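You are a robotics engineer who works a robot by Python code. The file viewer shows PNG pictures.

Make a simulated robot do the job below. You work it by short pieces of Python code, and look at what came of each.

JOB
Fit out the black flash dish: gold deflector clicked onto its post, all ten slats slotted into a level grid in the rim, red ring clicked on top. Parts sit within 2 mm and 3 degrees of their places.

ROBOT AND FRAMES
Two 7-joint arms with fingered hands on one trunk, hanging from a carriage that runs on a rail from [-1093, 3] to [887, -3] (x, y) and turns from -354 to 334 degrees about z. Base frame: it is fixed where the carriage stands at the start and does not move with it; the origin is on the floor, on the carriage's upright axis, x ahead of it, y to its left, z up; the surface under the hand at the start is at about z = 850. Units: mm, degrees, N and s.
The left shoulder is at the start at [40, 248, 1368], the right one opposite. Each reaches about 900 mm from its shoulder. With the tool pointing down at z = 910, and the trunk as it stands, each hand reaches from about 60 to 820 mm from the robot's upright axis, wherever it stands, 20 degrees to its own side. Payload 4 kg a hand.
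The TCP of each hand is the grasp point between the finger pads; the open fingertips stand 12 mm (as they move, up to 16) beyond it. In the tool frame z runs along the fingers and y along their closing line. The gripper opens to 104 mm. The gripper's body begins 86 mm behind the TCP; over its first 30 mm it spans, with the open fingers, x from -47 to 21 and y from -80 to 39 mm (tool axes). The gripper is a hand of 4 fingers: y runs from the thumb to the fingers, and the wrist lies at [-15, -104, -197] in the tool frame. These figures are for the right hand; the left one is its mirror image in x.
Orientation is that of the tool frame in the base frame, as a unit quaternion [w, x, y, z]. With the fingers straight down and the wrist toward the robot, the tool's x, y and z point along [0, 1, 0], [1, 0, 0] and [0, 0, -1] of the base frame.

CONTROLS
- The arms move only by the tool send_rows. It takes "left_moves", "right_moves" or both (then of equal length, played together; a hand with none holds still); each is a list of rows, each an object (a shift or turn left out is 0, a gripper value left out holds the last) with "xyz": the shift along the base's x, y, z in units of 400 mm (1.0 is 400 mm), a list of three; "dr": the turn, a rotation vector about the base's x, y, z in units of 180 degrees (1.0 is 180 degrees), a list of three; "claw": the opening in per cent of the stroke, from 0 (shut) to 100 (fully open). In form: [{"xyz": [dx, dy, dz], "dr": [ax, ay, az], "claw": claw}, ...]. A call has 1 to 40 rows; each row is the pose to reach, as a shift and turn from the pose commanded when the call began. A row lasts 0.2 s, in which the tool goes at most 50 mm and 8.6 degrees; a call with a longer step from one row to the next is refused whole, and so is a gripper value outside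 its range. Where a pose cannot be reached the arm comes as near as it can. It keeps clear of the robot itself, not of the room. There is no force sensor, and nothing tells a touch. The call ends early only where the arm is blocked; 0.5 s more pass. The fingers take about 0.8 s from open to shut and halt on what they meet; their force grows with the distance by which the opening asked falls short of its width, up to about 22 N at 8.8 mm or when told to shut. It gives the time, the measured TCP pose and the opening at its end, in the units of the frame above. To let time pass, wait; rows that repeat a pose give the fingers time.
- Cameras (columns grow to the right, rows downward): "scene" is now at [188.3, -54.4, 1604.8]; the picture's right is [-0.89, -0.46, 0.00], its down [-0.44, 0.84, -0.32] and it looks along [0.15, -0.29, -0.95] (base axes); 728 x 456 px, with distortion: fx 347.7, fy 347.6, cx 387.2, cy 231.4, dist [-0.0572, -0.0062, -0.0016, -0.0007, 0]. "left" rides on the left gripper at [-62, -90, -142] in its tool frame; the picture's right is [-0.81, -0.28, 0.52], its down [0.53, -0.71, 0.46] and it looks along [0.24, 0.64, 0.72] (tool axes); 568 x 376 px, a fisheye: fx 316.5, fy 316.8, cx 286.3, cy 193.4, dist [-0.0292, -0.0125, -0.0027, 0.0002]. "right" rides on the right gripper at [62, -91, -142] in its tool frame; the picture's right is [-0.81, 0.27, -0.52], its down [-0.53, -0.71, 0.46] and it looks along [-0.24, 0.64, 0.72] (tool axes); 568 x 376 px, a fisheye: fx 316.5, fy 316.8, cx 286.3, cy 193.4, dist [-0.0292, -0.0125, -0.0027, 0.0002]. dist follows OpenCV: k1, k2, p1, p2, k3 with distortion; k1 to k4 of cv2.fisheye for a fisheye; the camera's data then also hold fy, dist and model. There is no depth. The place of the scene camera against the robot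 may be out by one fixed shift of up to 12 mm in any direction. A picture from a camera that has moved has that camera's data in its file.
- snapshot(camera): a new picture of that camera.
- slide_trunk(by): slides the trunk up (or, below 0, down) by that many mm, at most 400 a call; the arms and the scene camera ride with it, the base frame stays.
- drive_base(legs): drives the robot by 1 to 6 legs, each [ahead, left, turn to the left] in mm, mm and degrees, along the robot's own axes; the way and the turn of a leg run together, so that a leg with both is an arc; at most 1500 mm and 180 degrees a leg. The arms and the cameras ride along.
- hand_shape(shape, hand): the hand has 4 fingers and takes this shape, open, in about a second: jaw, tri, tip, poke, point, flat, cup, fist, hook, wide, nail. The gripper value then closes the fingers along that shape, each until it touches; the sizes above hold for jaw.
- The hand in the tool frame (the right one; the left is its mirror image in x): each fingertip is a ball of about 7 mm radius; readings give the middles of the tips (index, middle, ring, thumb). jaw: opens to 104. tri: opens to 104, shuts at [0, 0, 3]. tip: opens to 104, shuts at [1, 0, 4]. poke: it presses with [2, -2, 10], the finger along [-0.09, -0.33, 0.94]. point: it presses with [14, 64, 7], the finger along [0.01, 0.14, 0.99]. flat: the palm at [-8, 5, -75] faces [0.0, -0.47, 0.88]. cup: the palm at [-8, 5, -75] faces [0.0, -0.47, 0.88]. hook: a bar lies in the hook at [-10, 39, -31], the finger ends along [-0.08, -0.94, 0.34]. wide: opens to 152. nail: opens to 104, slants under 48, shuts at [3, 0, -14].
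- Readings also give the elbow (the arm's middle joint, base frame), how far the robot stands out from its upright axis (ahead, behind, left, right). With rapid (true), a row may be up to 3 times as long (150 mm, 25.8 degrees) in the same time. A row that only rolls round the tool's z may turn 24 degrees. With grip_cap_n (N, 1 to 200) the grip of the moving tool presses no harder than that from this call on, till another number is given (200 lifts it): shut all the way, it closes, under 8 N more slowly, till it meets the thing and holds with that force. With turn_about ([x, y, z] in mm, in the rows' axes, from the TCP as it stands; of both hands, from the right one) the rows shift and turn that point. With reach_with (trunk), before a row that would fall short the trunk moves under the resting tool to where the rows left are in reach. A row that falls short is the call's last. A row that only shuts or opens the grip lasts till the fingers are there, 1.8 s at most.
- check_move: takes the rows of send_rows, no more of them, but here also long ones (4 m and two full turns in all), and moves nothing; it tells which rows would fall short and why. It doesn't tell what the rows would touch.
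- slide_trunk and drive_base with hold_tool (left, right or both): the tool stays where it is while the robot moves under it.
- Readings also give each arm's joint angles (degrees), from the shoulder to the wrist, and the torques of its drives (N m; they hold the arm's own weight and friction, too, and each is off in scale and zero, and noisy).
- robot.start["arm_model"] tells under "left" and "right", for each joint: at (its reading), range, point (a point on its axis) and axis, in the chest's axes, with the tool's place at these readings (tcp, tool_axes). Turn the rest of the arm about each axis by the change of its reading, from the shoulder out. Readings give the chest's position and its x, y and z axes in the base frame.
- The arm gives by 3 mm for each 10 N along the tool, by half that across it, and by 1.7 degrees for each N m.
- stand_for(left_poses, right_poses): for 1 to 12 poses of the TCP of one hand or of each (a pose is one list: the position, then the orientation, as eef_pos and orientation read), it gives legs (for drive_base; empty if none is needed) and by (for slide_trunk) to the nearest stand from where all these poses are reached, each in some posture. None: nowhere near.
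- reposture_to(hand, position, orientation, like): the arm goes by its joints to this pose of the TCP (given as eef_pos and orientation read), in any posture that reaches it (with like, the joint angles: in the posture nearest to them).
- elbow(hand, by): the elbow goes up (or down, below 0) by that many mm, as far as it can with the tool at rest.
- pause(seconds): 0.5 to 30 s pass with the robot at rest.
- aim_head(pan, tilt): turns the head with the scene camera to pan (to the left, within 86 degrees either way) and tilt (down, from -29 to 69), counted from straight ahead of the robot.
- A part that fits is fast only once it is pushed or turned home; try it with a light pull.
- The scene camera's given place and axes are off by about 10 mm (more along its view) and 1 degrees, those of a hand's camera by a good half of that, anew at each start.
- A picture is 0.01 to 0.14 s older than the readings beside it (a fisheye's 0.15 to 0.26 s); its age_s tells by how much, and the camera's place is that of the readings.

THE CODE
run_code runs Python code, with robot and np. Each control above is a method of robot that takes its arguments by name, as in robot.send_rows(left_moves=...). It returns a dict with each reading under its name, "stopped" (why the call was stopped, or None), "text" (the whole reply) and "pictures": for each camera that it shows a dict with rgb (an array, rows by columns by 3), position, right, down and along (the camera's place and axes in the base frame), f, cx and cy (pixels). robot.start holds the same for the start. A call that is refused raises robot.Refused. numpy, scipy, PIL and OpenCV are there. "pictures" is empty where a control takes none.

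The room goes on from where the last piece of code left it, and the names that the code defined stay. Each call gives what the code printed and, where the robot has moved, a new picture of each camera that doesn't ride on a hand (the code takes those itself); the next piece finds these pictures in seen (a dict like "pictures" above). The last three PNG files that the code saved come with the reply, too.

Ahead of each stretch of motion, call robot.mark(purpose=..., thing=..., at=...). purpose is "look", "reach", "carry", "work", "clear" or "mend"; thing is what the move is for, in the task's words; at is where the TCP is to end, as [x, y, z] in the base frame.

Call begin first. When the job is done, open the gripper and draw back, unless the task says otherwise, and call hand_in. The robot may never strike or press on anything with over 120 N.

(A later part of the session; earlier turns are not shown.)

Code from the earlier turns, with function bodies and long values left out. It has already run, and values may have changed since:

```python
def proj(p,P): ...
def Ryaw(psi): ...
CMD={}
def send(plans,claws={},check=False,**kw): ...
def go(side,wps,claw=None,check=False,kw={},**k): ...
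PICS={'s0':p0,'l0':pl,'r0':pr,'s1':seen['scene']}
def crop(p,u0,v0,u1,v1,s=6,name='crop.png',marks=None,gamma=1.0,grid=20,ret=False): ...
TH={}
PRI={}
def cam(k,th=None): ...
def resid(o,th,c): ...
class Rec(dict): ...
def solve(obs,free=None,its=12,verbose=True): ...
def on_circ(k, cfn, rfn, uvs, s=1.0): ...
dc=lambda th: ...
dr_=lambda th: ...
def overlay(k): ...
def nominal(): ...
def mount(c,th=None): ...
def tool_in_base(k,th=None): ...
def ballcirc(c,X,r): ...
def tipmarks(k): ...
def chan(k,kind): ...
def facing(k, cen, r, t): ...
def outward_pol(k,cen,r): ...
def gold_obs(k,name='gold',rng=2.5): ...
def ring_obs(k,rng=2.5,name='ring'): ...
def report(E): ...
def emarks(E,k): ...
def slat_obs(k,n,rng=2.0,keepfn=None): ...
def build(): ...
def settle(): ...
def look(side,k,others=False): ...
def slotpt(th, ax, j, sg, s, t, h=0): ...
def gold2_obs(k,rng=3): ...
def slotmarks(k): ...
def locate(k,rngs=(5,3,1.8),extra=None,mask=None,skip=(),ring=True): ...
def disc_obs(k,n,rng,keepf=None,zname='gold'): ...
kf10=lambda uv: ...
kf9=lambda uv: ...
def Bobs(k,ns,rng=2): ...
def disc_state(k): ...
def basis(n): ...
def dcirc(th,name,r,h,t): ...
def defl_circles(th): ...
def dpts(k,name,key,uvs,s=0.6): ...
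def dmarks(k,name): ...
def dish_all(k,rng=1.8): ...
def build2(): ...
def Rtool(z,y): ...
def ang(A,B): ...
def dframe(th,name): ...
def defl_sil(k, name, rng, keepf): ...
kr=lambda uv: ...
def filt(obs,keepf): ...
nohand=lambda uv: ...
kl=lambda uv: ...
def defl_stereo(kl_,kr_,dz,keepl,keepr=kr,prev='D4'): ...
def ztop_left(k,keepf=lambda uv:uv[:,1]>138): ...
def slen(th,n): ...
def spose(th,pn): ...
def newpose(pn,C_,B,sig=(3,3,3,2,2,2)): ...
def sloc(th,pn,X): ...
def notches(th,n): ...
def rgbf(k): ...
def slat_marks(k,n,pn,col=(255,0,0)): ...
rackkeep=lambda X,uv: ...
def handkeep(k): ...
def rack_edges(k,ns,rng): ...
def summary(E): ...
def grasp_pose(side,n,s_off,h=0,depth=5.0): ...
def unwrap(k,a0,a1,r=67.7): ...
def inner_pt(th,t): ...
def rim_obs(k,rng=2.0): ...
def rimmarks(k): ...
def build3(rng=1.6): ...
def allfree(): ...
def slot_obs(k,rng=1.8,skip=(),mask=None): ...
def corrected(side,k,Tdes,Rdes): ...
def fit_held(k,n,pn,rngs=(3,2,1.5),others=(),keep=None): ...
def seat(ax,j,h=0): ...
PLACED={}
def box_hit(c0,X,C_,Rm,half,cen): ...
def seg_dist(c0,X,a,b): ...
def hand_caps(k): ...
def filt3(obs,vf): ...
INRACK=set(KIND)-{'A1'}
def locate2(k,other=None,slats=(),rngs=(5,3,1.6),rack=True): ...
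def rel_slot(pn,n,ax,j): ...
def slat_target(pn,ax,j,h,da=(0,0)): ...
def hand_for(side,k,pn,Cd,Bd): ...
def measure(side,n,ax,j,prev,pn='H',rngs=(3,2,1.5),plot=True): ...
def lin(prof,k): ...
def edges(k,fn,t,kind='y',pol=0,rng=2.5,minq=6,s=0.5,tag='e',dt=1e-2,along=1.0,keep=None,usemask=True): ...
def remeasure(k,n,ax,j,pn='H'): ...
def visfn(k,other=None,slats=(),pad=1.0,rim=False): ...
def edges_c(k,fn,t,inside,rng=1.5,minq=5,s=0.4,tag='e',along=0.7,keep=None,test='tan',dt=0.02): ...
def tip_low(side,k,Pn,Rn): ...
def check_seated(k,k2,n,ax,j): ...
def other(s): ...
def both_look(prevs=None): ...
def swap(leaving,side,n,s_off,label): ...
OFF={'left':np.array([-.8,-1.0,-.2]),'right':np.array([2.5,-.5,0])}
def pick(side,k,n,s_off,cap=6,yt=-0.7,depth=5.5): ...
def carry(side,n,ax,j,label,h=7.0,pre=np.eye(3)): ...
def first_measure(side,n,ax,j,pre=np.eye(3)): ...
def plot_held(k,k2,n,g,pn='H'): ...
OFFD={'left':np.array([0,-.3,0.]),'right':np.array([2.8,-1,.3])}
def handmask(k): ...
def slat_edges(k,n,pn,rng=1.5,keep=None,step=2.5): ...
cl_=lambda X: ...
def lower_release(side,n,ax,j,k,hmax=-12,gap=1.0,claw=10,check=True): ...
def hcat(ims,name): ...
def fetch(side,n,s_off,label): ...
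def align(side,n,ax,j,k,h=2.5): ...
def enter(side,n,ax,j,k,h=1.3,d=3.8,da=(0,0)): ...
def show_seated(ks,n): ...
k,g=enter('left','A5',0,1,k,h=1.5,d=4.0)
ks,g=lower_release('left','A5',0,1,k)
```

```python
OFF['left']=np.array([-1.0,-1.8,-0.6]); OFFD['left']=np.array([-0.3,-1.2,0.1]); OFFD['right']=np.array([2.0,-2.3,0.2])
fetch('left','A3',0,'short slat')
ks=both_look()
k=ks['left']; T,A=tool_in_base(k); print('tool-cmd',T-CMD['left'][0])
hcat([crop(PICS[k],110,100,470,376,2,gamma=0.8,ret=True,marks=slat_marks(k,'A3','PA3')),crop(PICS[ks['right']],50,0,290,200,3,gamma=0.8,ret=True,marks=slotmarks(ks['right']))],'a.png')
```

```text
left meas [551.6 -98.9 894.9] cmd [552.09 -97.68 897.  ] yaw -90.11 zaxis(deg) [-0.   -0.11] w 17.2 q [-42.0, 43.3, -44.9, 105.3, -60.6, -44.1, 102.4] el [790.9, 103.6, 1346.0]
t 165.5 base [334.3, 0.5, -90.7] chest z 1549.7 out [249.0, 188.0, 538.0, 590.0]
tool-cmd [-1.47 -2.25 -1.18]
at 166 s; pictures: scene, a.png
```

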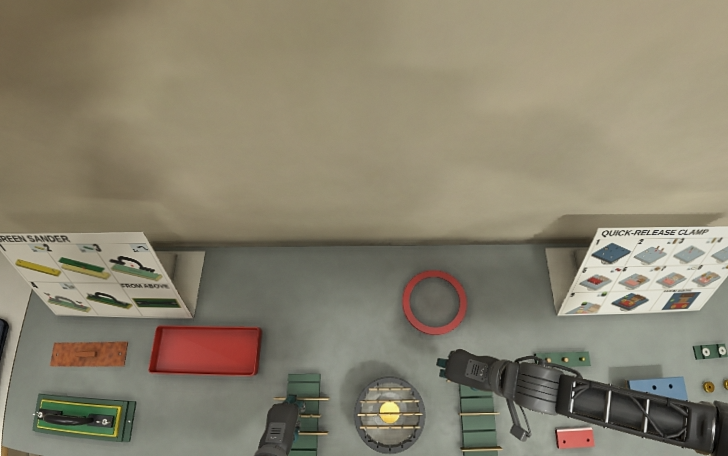

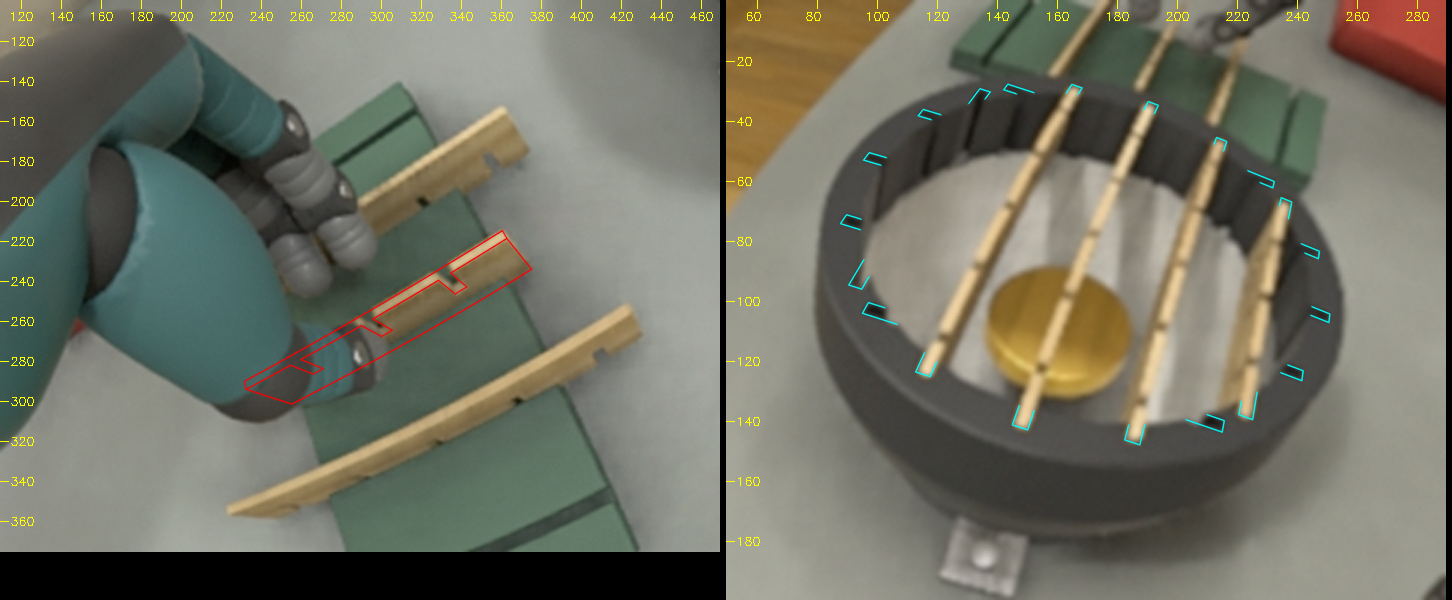

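```python
pick('left',k,'A3',0,cap=6)
carry('left','A3',0,2,'short slat',h=9)
k,g=first_measure('left','A3',0,2)
```

```text
gripped [[-7.5, 3.9, 4.1], [8.9, 3.9, 4.4], [24.6, -6.7, -60.2], [-0.2, -8.1, 1.9]] 0.0
left meas [336.6 -53.8 960.7] cmd [337.59 -54.   962.03] yaw -90.11 zaxis(deg) [0.   0.11] w 0.0 q [-42.5, 17.2, -58.7, 104.6, -69.0, -60.9, 84.7] el [656.1, 157.5, 1304.8]
t 171.4 base [334.3, 0.5, -90.7] chest z 1550.0 out [249.0, 243.0, 390.0, 590.0]
[[-9.6, 4.0, 3.9], [8.9, 3.9, 4.4], [25.6, -3.6, -65.8], [-0.5, -7.1, 1.3]]
A3: along -0.84 | across ends 3.48 4.53 | bottom height ends 4.71 8.78 | roll 3.93 pitch -2.43 yaw 0.71
  inliers 130 in tool [-0.65 -2.04 -0.2 ] turn in grip [ 3.84  2.22 -0.9 ] tool-cmd [-1.53 -0.25 -0.63]
at 171 s; pictures: scene, a.png
```

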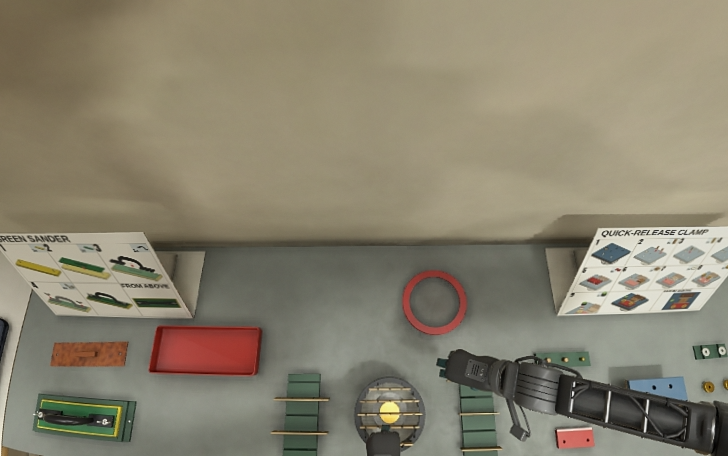

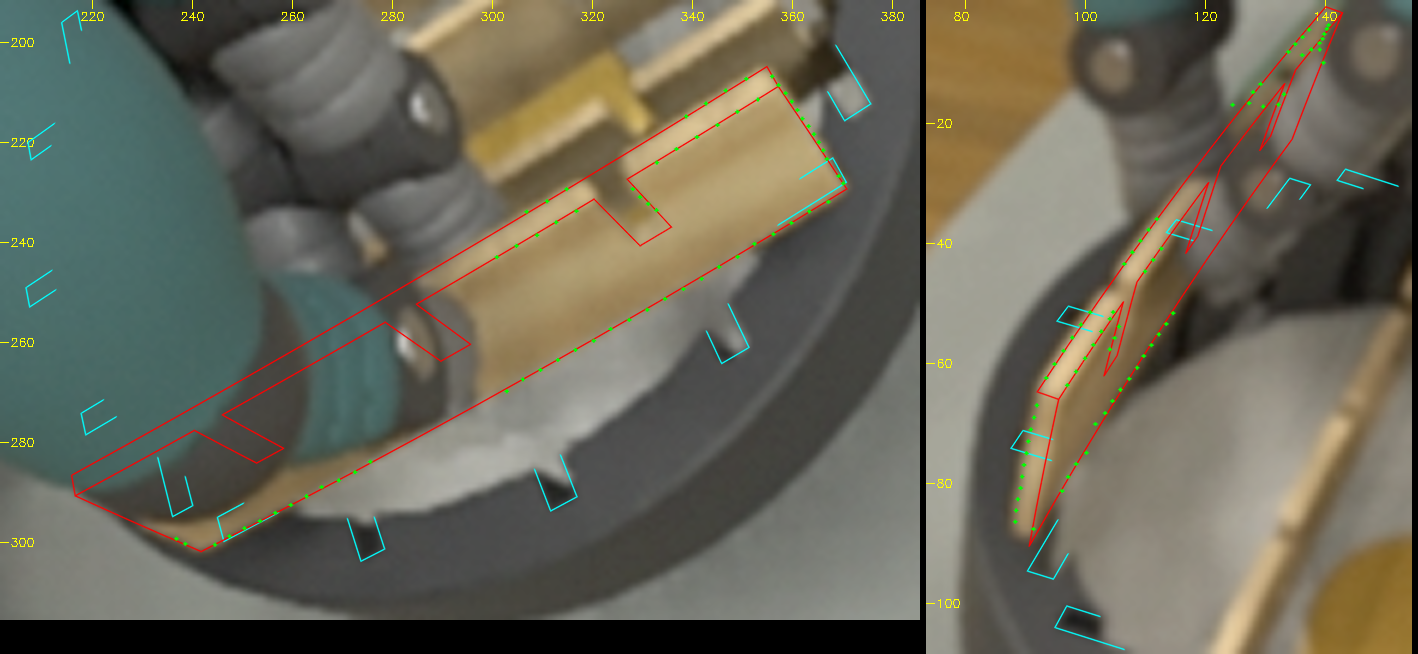

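```python
k,g=align('left','A3',0,2,k,h=2.8)
```

```text
A3: along 1.01 | across ends -1.05 -0.81 | bottom height ends 3.46 2.62 | roll -0.00 pitch 0.50 yaw 0.15
  moved in grip [0.19 0.08 0.11] [ 0.13  0.37 -0.27] sd [0.09 0.08 0.11 0.2  0.19 0.1 ] tool-cmd [-0.48 -1.26 -0.5 ]
at 173 s; pictures: scene, a.png
```

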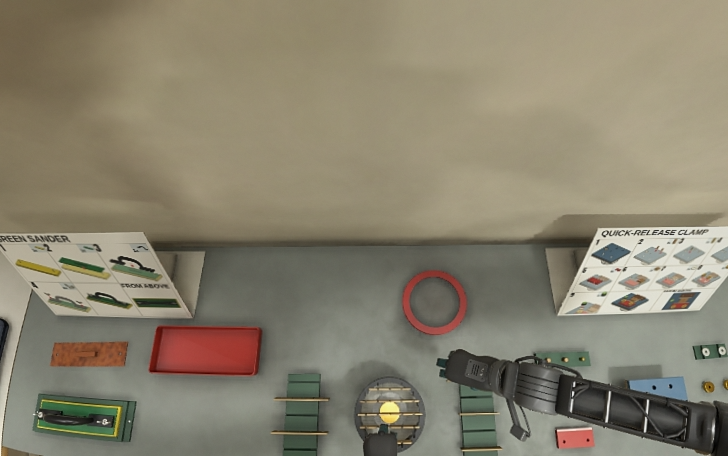

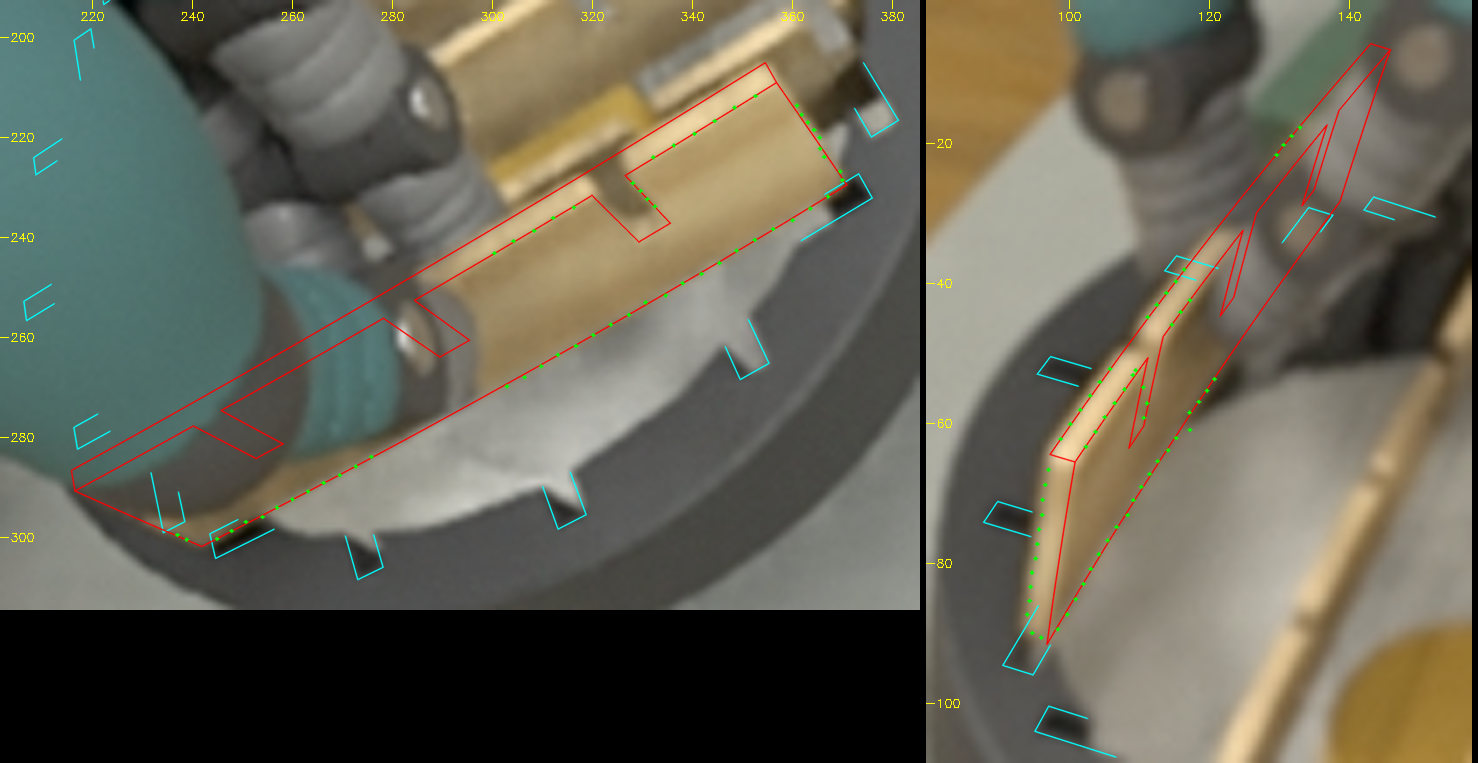

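```python
k,g=enter('left','A3',0,2,k,h=1.5,d=4.0)
```

```text
step [-1.23  0.93 -1.54]
A3: along 0.30 | across ends 0.17 0.59 | bottom height ends -1.49 -2.89 | roll 0.69 pitch 0.85 yaw 0.25
  moved in grip [-0.03  0.28 -0.11] [0.67 0.9  0.57] sd [0.08 0.07 0.1  0.2  0.19 0.09] tool-cmd [ 0.2  -1.47 -0.08]
at 175 s; pictures: scene, a.png
```

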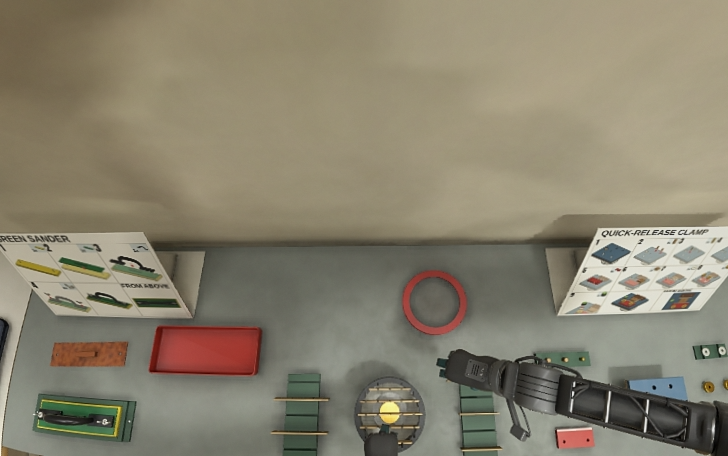

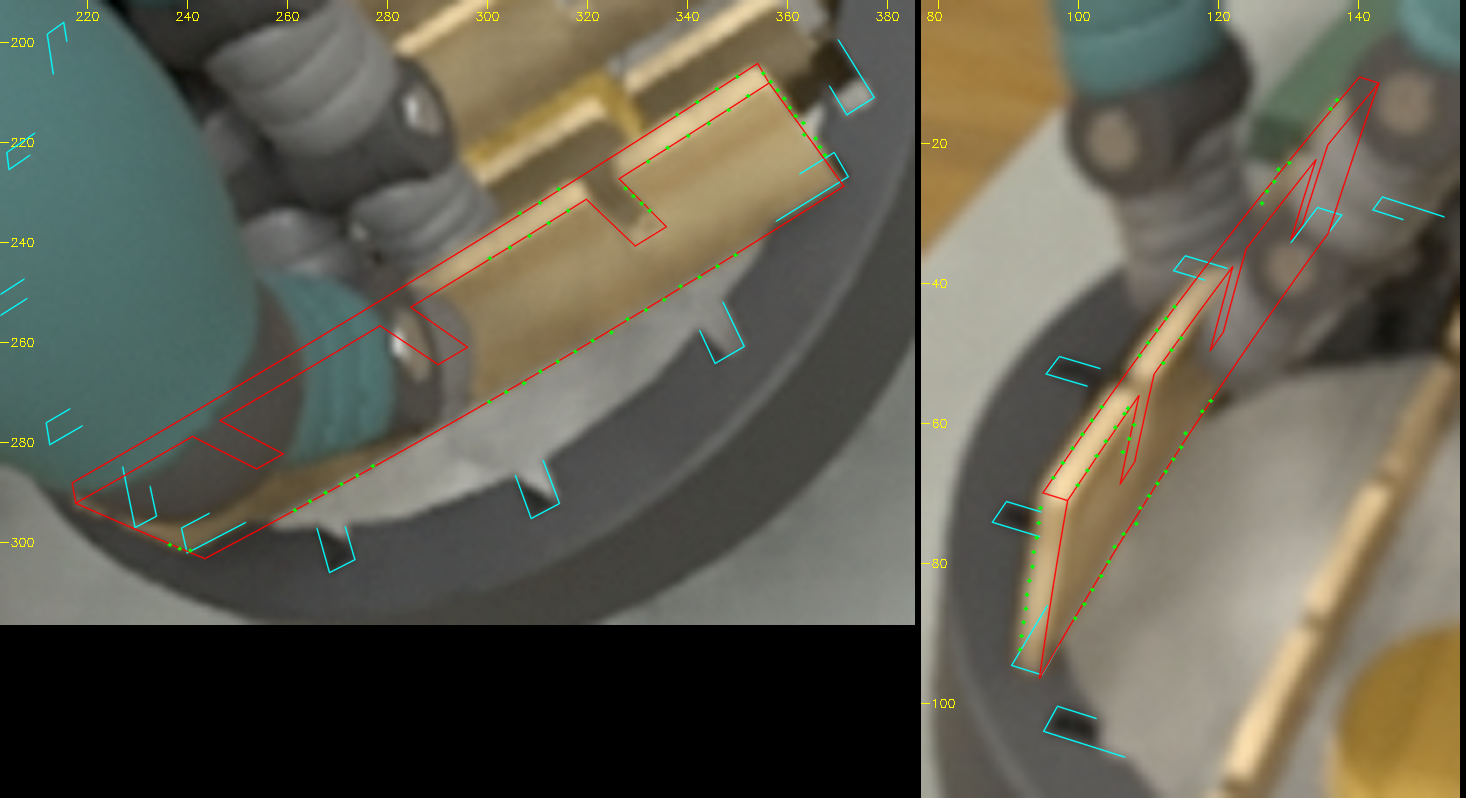

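```python
def lower(side,n,ax,j,k,hmax=-12,gap=1.0):
    Cd,Bd=slat_target('H',ax,j,hmax); Pn,Rn=hand_for(side,k,'H',Cd,Bd)
    g_=tip_low(side,k,Pn,Rn)-TH['dish'][2]
    if g_<gap: Pn=Pn+[0,0,gap-g_]
    print('insert to',hmax+max(0,gap-g_),'step',Pn-CMD[side][0])
    go(side,[(Pn,Rn)],v=4,w=2); settle()
    return measure(side,n,ax,j,k)
def release(side,n,ax,j,claw=10):
    Pn,Rn=CMD[side]
    robot.mark(purpose='clear',thing='slat',at=[float(x) for x in Pn])
    send({side:[(Pn,Rn)]},{side:claw}); settle()
    ks=both_look()
    g=check_seated(ks[side],ks[other(side)],n,ax,j); show_seated(ks,n)
    return ks,g
k,g=lower('left','A3',0,2,k)
```

```text
insert to -10.464968817031718 step [-0.68 -0.08 -8.24]
A3: along 0.13 | across ends 0.38 0.75 | bottom height ends -10.42 -10.34 | roll -0.09 pitch -0.05 yaw 0.23
  moved in grip [-0.02  0.12  0.12] [-0.28 -0.14  0.01] sd [0.09 0.09 0.15 0.26 0.3  0.13] tool-cmd [ 0.35 -0.99 -0.12]
at 176 s; pictures: scene, a.png
```

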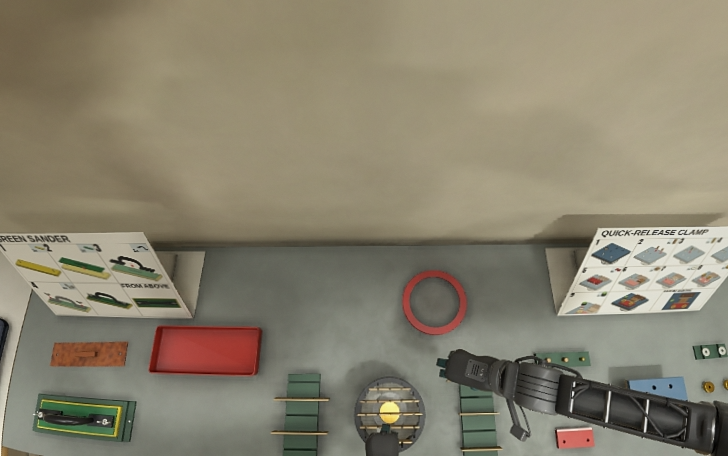

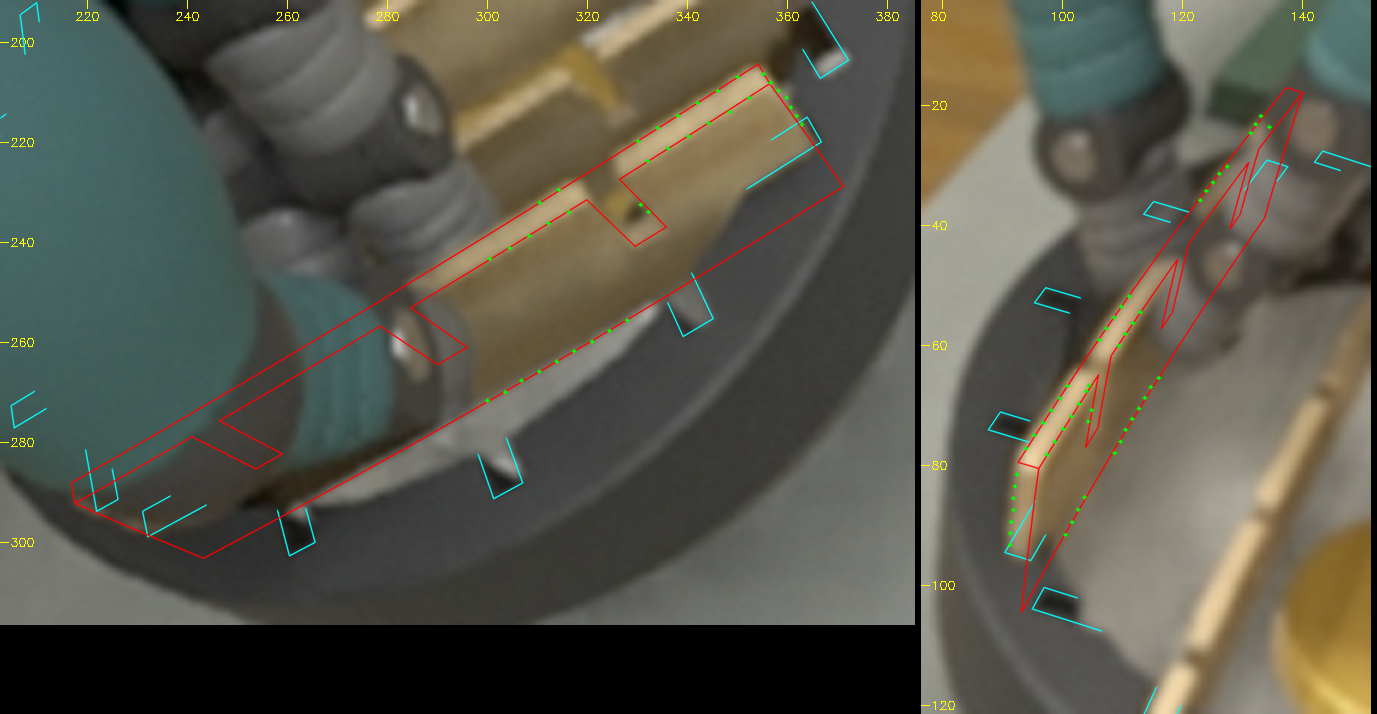

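```python
ks,g=release('left','A3',0,2)
```

```text
A3: along -0.87 | across ends -0.70 -0.20 | bottom height ends -24.02 -24.09 | roll 0.04 pitch 0.04 yaw 0.30
  points 85 sd [0.22 0.09 0.28 0.29 0.47 0.16]
at 178 s; pictures: scene, a.png
```

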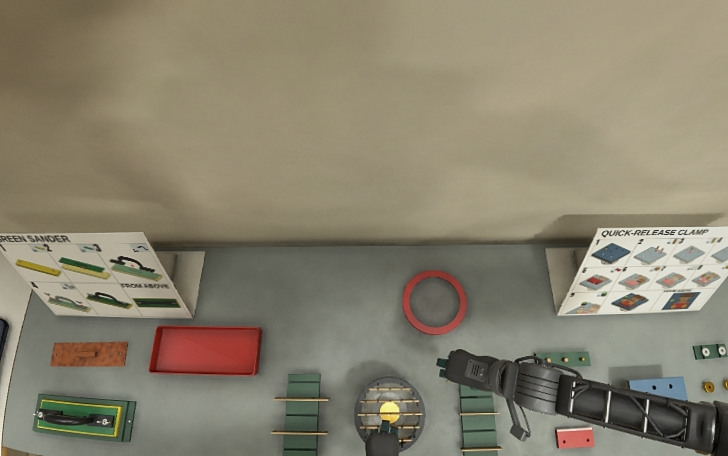

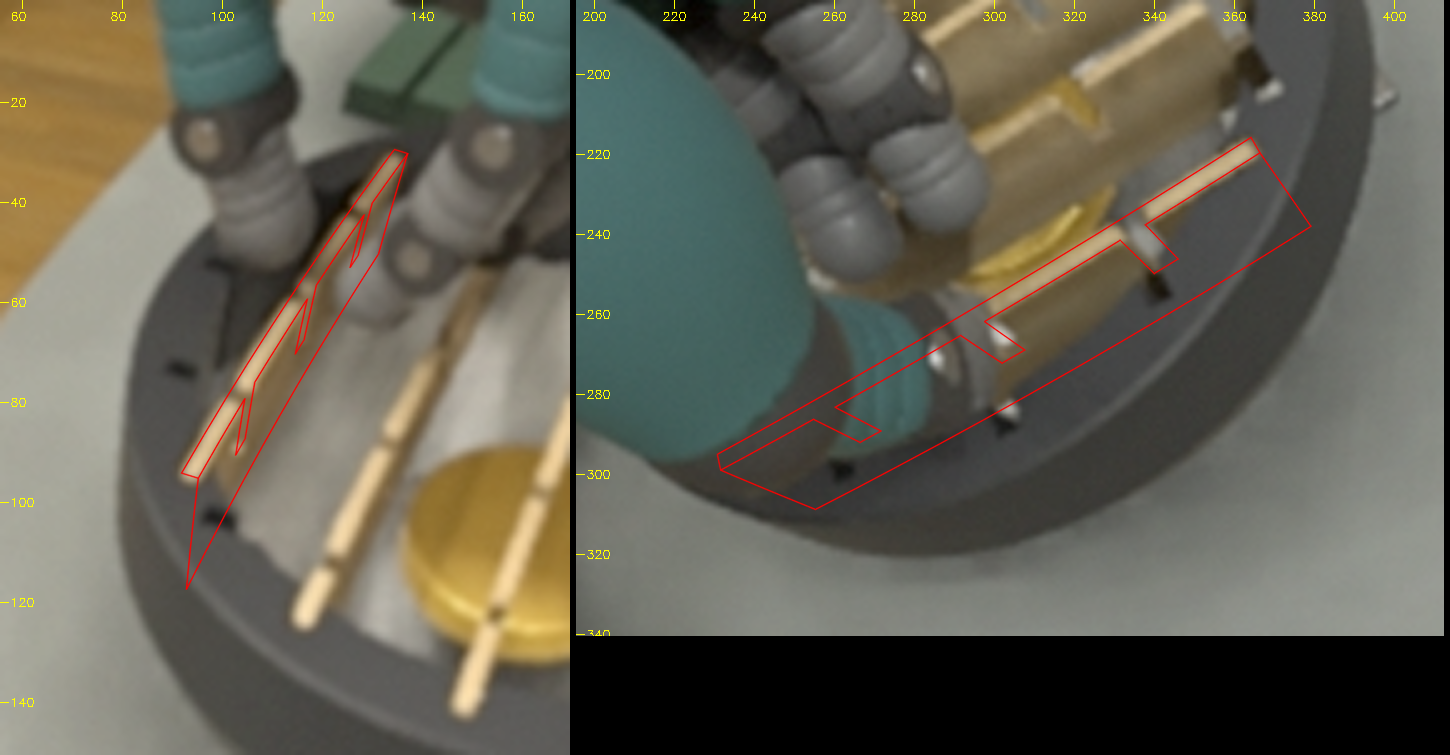

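```python
print(seat(1,2)[0],seat(1,-2)[0])
OFF['right']=np.array([2.8,-0.7,0.7])
swap('left','right','B3',0,'short slat')
ks=both_look()
k=ks['right']; T,A=tool_in_base(k); print('tool-cmd',T-CMD['right'][0])
hcat([crop(PICS[k],100,100,460,376,2,gamma=0.8,ret=True,marks=slat_marks(k,'B3','PB3')),crop(PICS[ks['left']],290,0,510,200,4,gamma=0.8,ret=True,marks=slotmarks(ks['left']))],'a.png')
```

```text
[ 390.75 -108.59  929.94] [ 283.21 -107.96  929.94]
left meas [ 486.8 -200.4  971.6] cmd [ 486. -200.  970.] yaw -159.80 zaxis(deg) [ 0.03 -0.16] w 17.8 q [14.8, 63.5, -84.8, 117.6, 13.7, -20.5, 13.2] el [855.3, -95.4, 1386.9]
right meas [121.3 -95.5 896.1] cmd [119.48 -96.39 895.7 ] yaw -90.23 zaxis(deg) [0.12 0.23] w 16.6 q [-56.2, 23.1, -20.6, 105.6, -61.1, -24.6, 80.3] el [-28.0, 198.5, 1357.7]
t 181.5 base [334.3, 0.5, -90.7] chest z 1549.8 out [251.0, 279.0, 596.0, 440.0]
tool-cmd [ 3.06 -0.97  1.25]
at 181 s; pictures: scene, a.png
```

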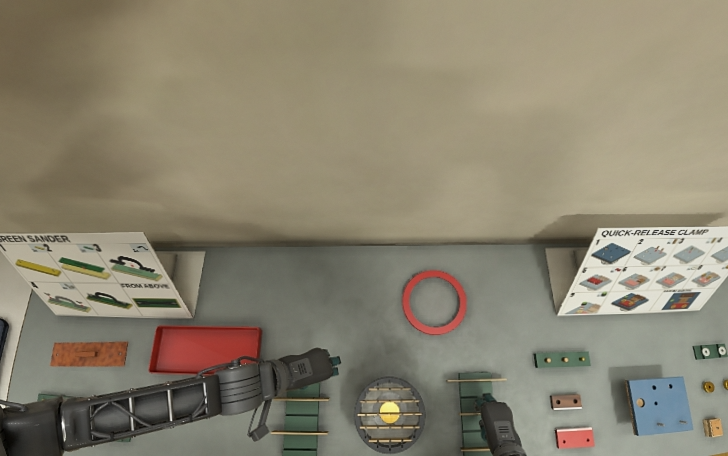

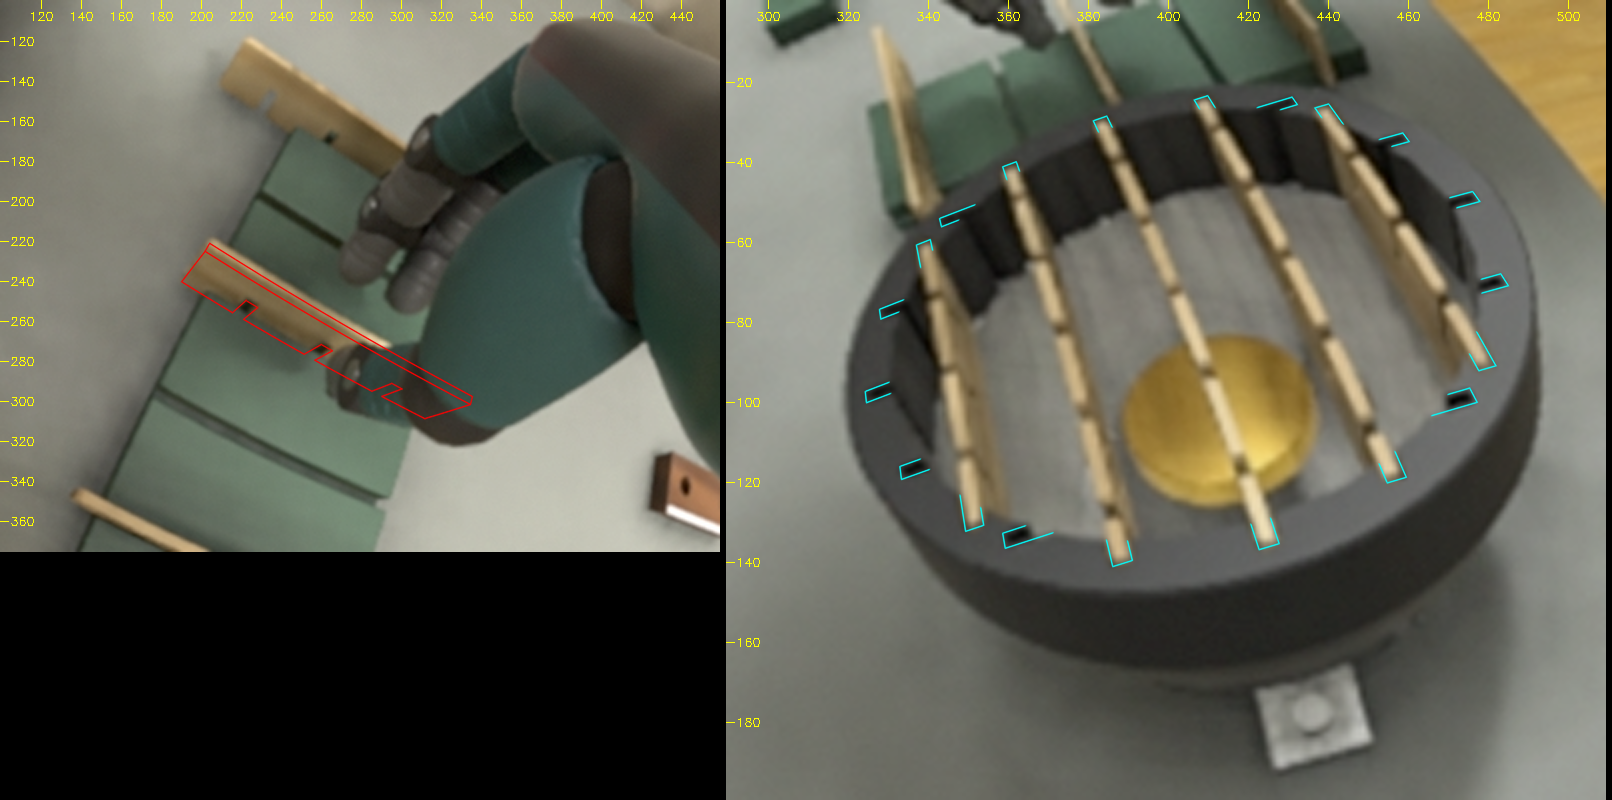

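```python
for n in sorted(INRACK): print(n,spose(TH,'P'+n)[0],TH['P'+n])
hcat([crop(PICS[k],170,100,350,320,4,gamma=0.8,ret=True,marks=slat_marks(k,'B3','PB3')+slat_marks(k,'B1','PB1')),crop(PICS[k],0,0,568,376,2,gamma=0.8,ret=True,marks=slat_marks(k,'B5','PB5')+slotmarks(k))],'a.png')
```

```text
A2 [ 550.87 -137.37  880.75] [ 550.87 -137.37  880.75    0.03   -0.05    0.01]
A4 [551.22 -61.68 880.78] [551.22 -61.68 880.78  -0.05  -0.04   0.02]
B1 [ 122.25 -172.78  880.64] [ 122.25 -172.78  880.64    0.14    0.07    0.05]
B3 [122.28 -97.09 880.5 ] [122.28 -97.09 880.5   -0.17   0.04  -0.04]
B5 [123.25 -21.05 880.66] [123.25 -21.05 880.66   0.01  -0.    -0.04]
at 181 s; pictures: a.png
```

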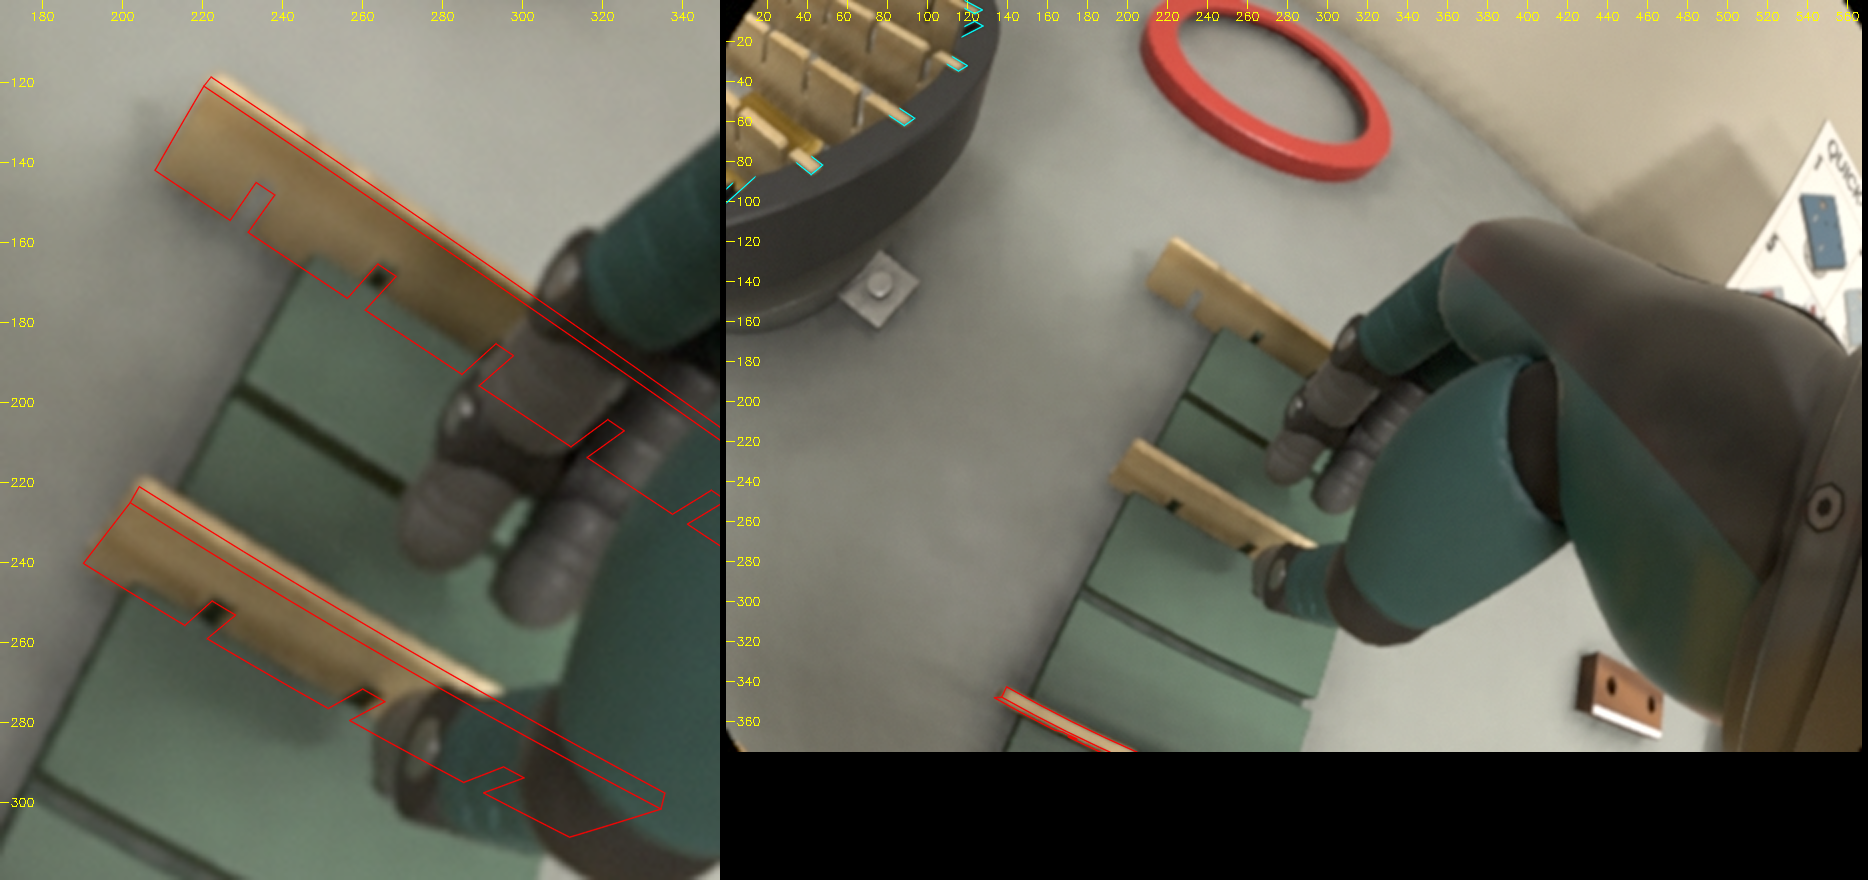

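```python
print(list(PICS.keys()))
cand=[kk for kk in PICS if kk[0]=='r' and 'cmd' in PICS[kk] and PICS[kk]['cmd'][0][0]<160]
print([(kk,PICS[kk]['cmd'][0].round()) for kk in cand])
def cropslat(kk,n,pn=None,pad=12,W=600,Hh=500):
    pn=pn or 'P'+n; L_=slen(TH,n); uv=proj(cam(kk),sloc(TH,pn,[[q*L_/2,0,z] for q in(-1,0,1) for z in (0,-25)])); u0,v0=np.maximum(uv.min(0).astype(int)-pad,0); u1,v1=np.minimum(uv.max(0).astype(int)+pad,[568,376])
    s_=max(2,min(8,int(Hh/(v1-v0)),int(W/(u1-u0))))
    return crop(PICS[kk],u0,v0,u1,v1,s_,gamma=0.8,ret=True,marks=slat_marks(kk,n,pn))
hcat([cropslat(kk,'B3') for kk in cand[-3:]],'a.png')
```

```text
['s0', 'l0', 'r0', 's1', 's2', 's3', 'r1', 'l2', 'r2', 's4', 'l2b', 'l3', 'r3', 'l4', 's5', 'l5', 's6', 'r5', 'l6', 's7', 'l7', 'l8', 'l9', 'l10', 'l11', 'r11', 'l12', 'l13', 'l14', 's14', 'r14', 'l15', 's15', 'l16', 'l17', 'l18', 'l19', 'l20', 'l21', 'l22', 'l23', 'r23', 'l24', 'r24', 'l25', 'r25', 'l26', 'r26', 'l27', 'r27', 'l28', 'r28', 'l29', 'l30', 'r30', 'l31', 'r31', 'l32', 'r32', 'l33', 'r33', 'l34', 'l35', 'r35', 'l36', 'r36', 'l37', 'r37', 'l38', 'r38', 'l39', 'r39', 'l40', 'r40', 'l41', 'r41', 'l42', 'r42', 'l43', 'r43', 'l44', 'r44', 'l45', 'r45', 'l46', 'r46', 'r47', 'l47', 'r48', 'l48', 'r49', 'l49', 'l50', 'r50', 'l51', 'r51', 'r52', 'l52', 'r53', 'l53', 'r54', 'l54', 'l55', 'r55', 'l56', 'r56', 'l57', 'r57', 'l58', 'r58', 'l59', 'r59', 'l60', 'r60', 'l61', 'r61', 'l62', 'r62', 'l63', 'r63', 'l64', 'r64', 'l65', 'r65', 'l66', 'r66', 'l67', 'r67']
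[('r2', array([ 130., -198., 1050.])), ('r3', array([ 130., -198., 1050.])), ('r5', array([ 130., -198., 1050.])), ('r11', array([ 130., -198., 1050.])), ('r14', array([ 130., -198., 1050.])), ('r46', array([ 120., -134.,  896.])), ('r51', array([120., -59., 896.])), ('r67', array([119., -96., 896.]))]
at 181 s; pictures: a.png
```

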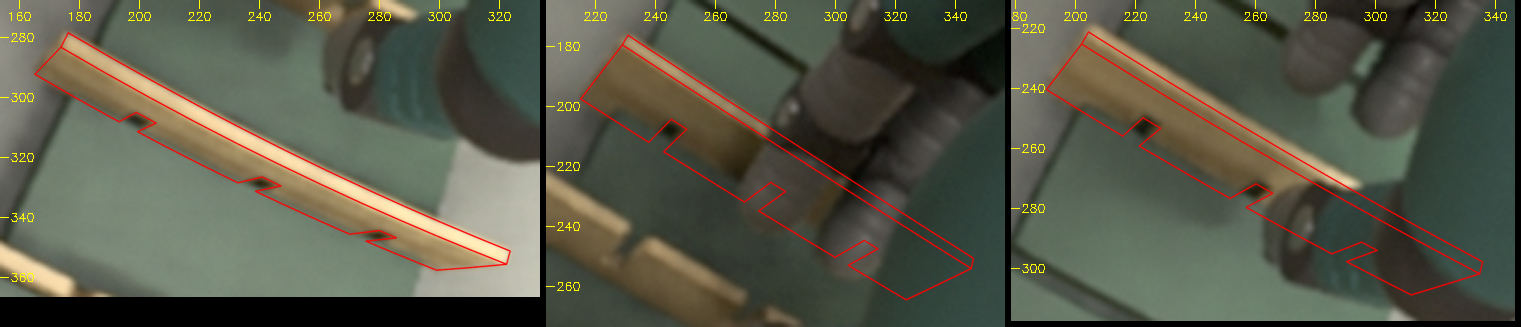

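```python
def relocate(k,oth,starts=((0,0,0),(0,1.5,0),(0,-1.5,0),(0,2.5,0),(0,-2.5,0),(0,1.5,-1.5),(0,-1.5,1.5))):
    d0=TH['d_'+k].copy(); res=[]
    for s in starts:
        TH['d_'+k]=d0.copy(); TH['d_'+k][:3]+=s
        e=locate2(k,oth,list(PLACED.items()),rngs=(2,1.6,1.3))
        r_=np.concatenate([resid(o,TH,cam(o[0])) for o in e]); res.append(((np.abs(r_)<0.6).sum(),len(r_),TH['d_'+k].copy()))
        print(s,res[-1][:2],tool_in_base(k)[0]-PICS[k]['cmd'][0],res[-1][2][3:])
    TH['d_'+k]=max(res,key=lambda x:x[0])[2]
relocate(k,ks['left'])
hcat([cropslat(k,'B3'),cropslat(k,'B1'),cropslat(k,'B5')],'a.png')
```

```text
(0, 0, 0) (np.int64(138), 159) [ 3.09 -1.01  1.67] [0.17 0.09 0.1 ]
(0, 1.5, 0) (np.int64(147), 232) [2.93 0.77 0.58] [ 0.01 -0.52 -0.03]
(0, -1.5, 0) (np.int64(137), 158) [ 3.09 -1.01  1.67] [0.17 0.1  0.1 ]
(0, 2.5, 0) (np.int64(147), 232) [2.93 0.77 0.58] [ 0.01 -0.52 -0.03]
(0, -2.5, 0) (np.int64(138), 159) [ 3.09 -1.01  1.67] [0.17 0.09 0.1 ]
(0, 1.5, -1.5) (np.int64(149), 232) [2.93 0.77 0.58] [ 0.01 -0.52 -0.03]
(0, -1.5, 1.5) (np.int64(139), 158) [ 3.1  -1.02  1.68] [0.17 0.11 0.1 ]
at 181 s; pictures: a.png
```

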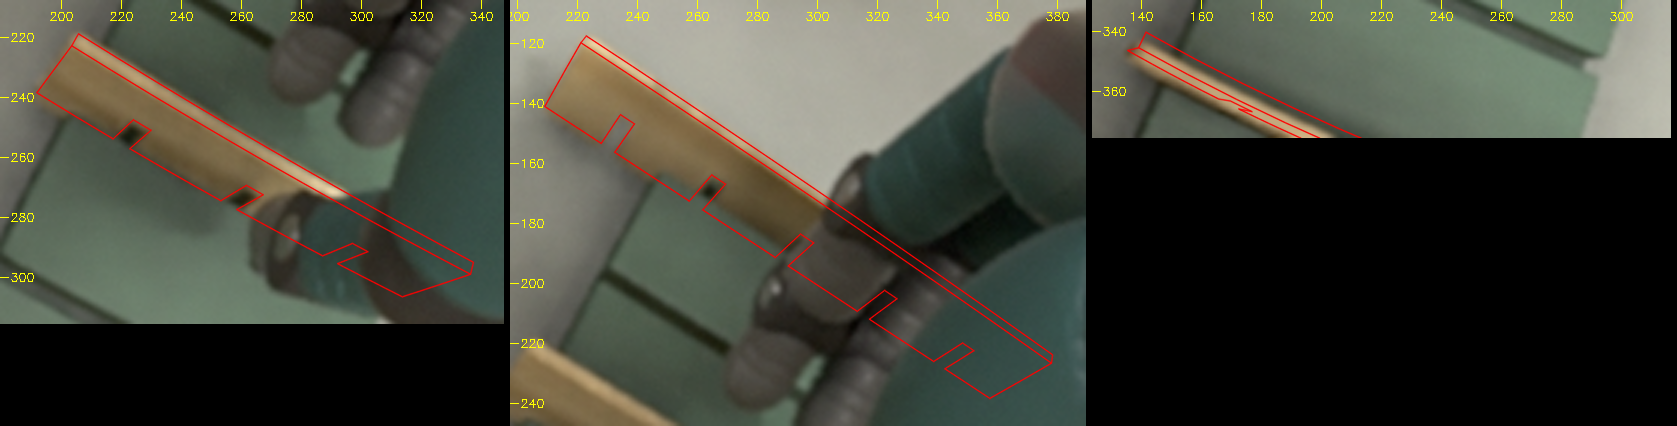

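```python
import cv2
def ortho(kk,z,x0,x1,y0,y1,s=5):
    xs=np.arange(x1,x0,-1/s); ys=np.arange(y0,y1,1/s); X,Y=np.meshgrid(xs,ys)
    uv=proj(cam(kk),np.c_[X.ravel(),Y.ravel(),np.full(X.size,z)]).reshape(*X.shape,2).astype(np.float32)
    return cv2.remap(PICS[kk]['rgb'],uv[...,0],uv[...,1],cv2.INTER_CUBIC)
dB=TH['d_'+k].copy()
TH['d_'+k][:3]+=[0,-1.8,1.]; locate2(k,ks['left'],list(PLACED.items()),rngs=(2,1.6,1.3),rack=False); print(tool_in_base(k)[0]-PICS[k]['cmd'][0],TH['d_'+k])
ims=[ortho(kk,866,70,205,-190,-5,4) for kk in ('r46','r51',k)]
for im in ims:
    for y in range(-180,0,20): im[int((y+190)*4),::4]=(255,0,0)
    for x in range(80,205,20): im[::4,int((205-x)*4)]=(255,0,0)
hcat(ims,'a.png')
hcat([cropslat(k,'B3'),cropslat(k,'B1'),cropslat(k,'B5')],'b.png')
```

```text
[ 3.35 -0.71  1.15] [ 0.54 -0.69  0.92  0.08 -0.05  0.01]
at 181 s; pictures: a.png, b.png
```

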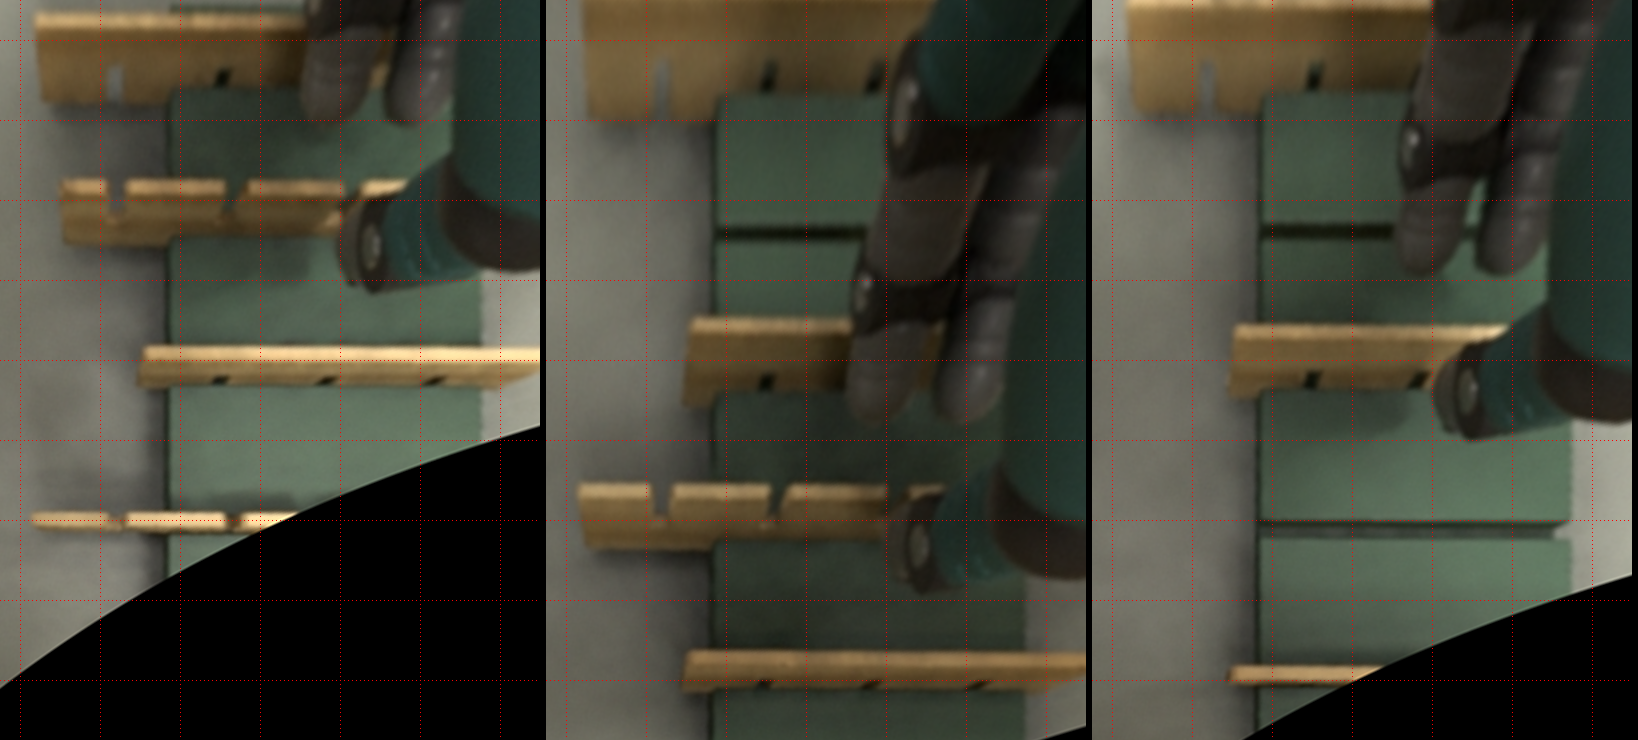

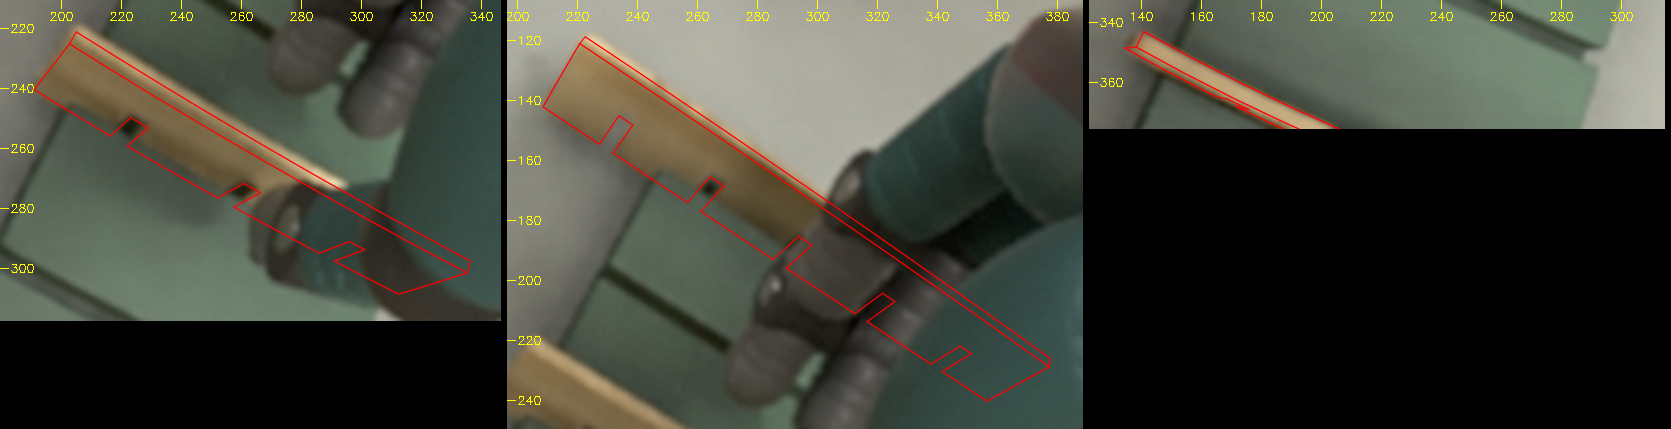

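```python
# keep B1's model up to date (it leans)
TH['PB1'][1]-=1.8; TH['PB1'][3]+=4.5
oldp=PRI['PB1']; PRI['PB1']=(TH['PB1'].copy(),np.array([.3,1,.2,3,.1,.3]))
for rng in (2,1.5):
    e=rack_edges(k,['B1'],rng); solve(e,free=['PB1'],verbose=False,its=5)
print(TH['PB1'])
hcat([cropslat(k,'B1')],'b.png')
# check reach of the carry first
Cs,_=seat(1,2,34); r=go('right',[(np.array([122,-97,976.]),None),(np.r_[Cs[:2],976],Ryaw(0)),(Cs-[0,0,22],Ryaw(0))],v=40,w=7.5,blend=28,check=True); print(r if not isinstance(r,dict) else r.get('text'))
```

```text
[ 122.53 -174.61  880.67    3.51    0.05    0.05]
every row is in reach
right fingertips at the last pose, as now bent (base frame): [[407.0, -100.0, 938.0], [407.0, -117.0, 938.0], [385.0, -133.0, 998.0], [375.0, -108.0, 939.0]]
at 181 s; pictures: scene, b.png
```

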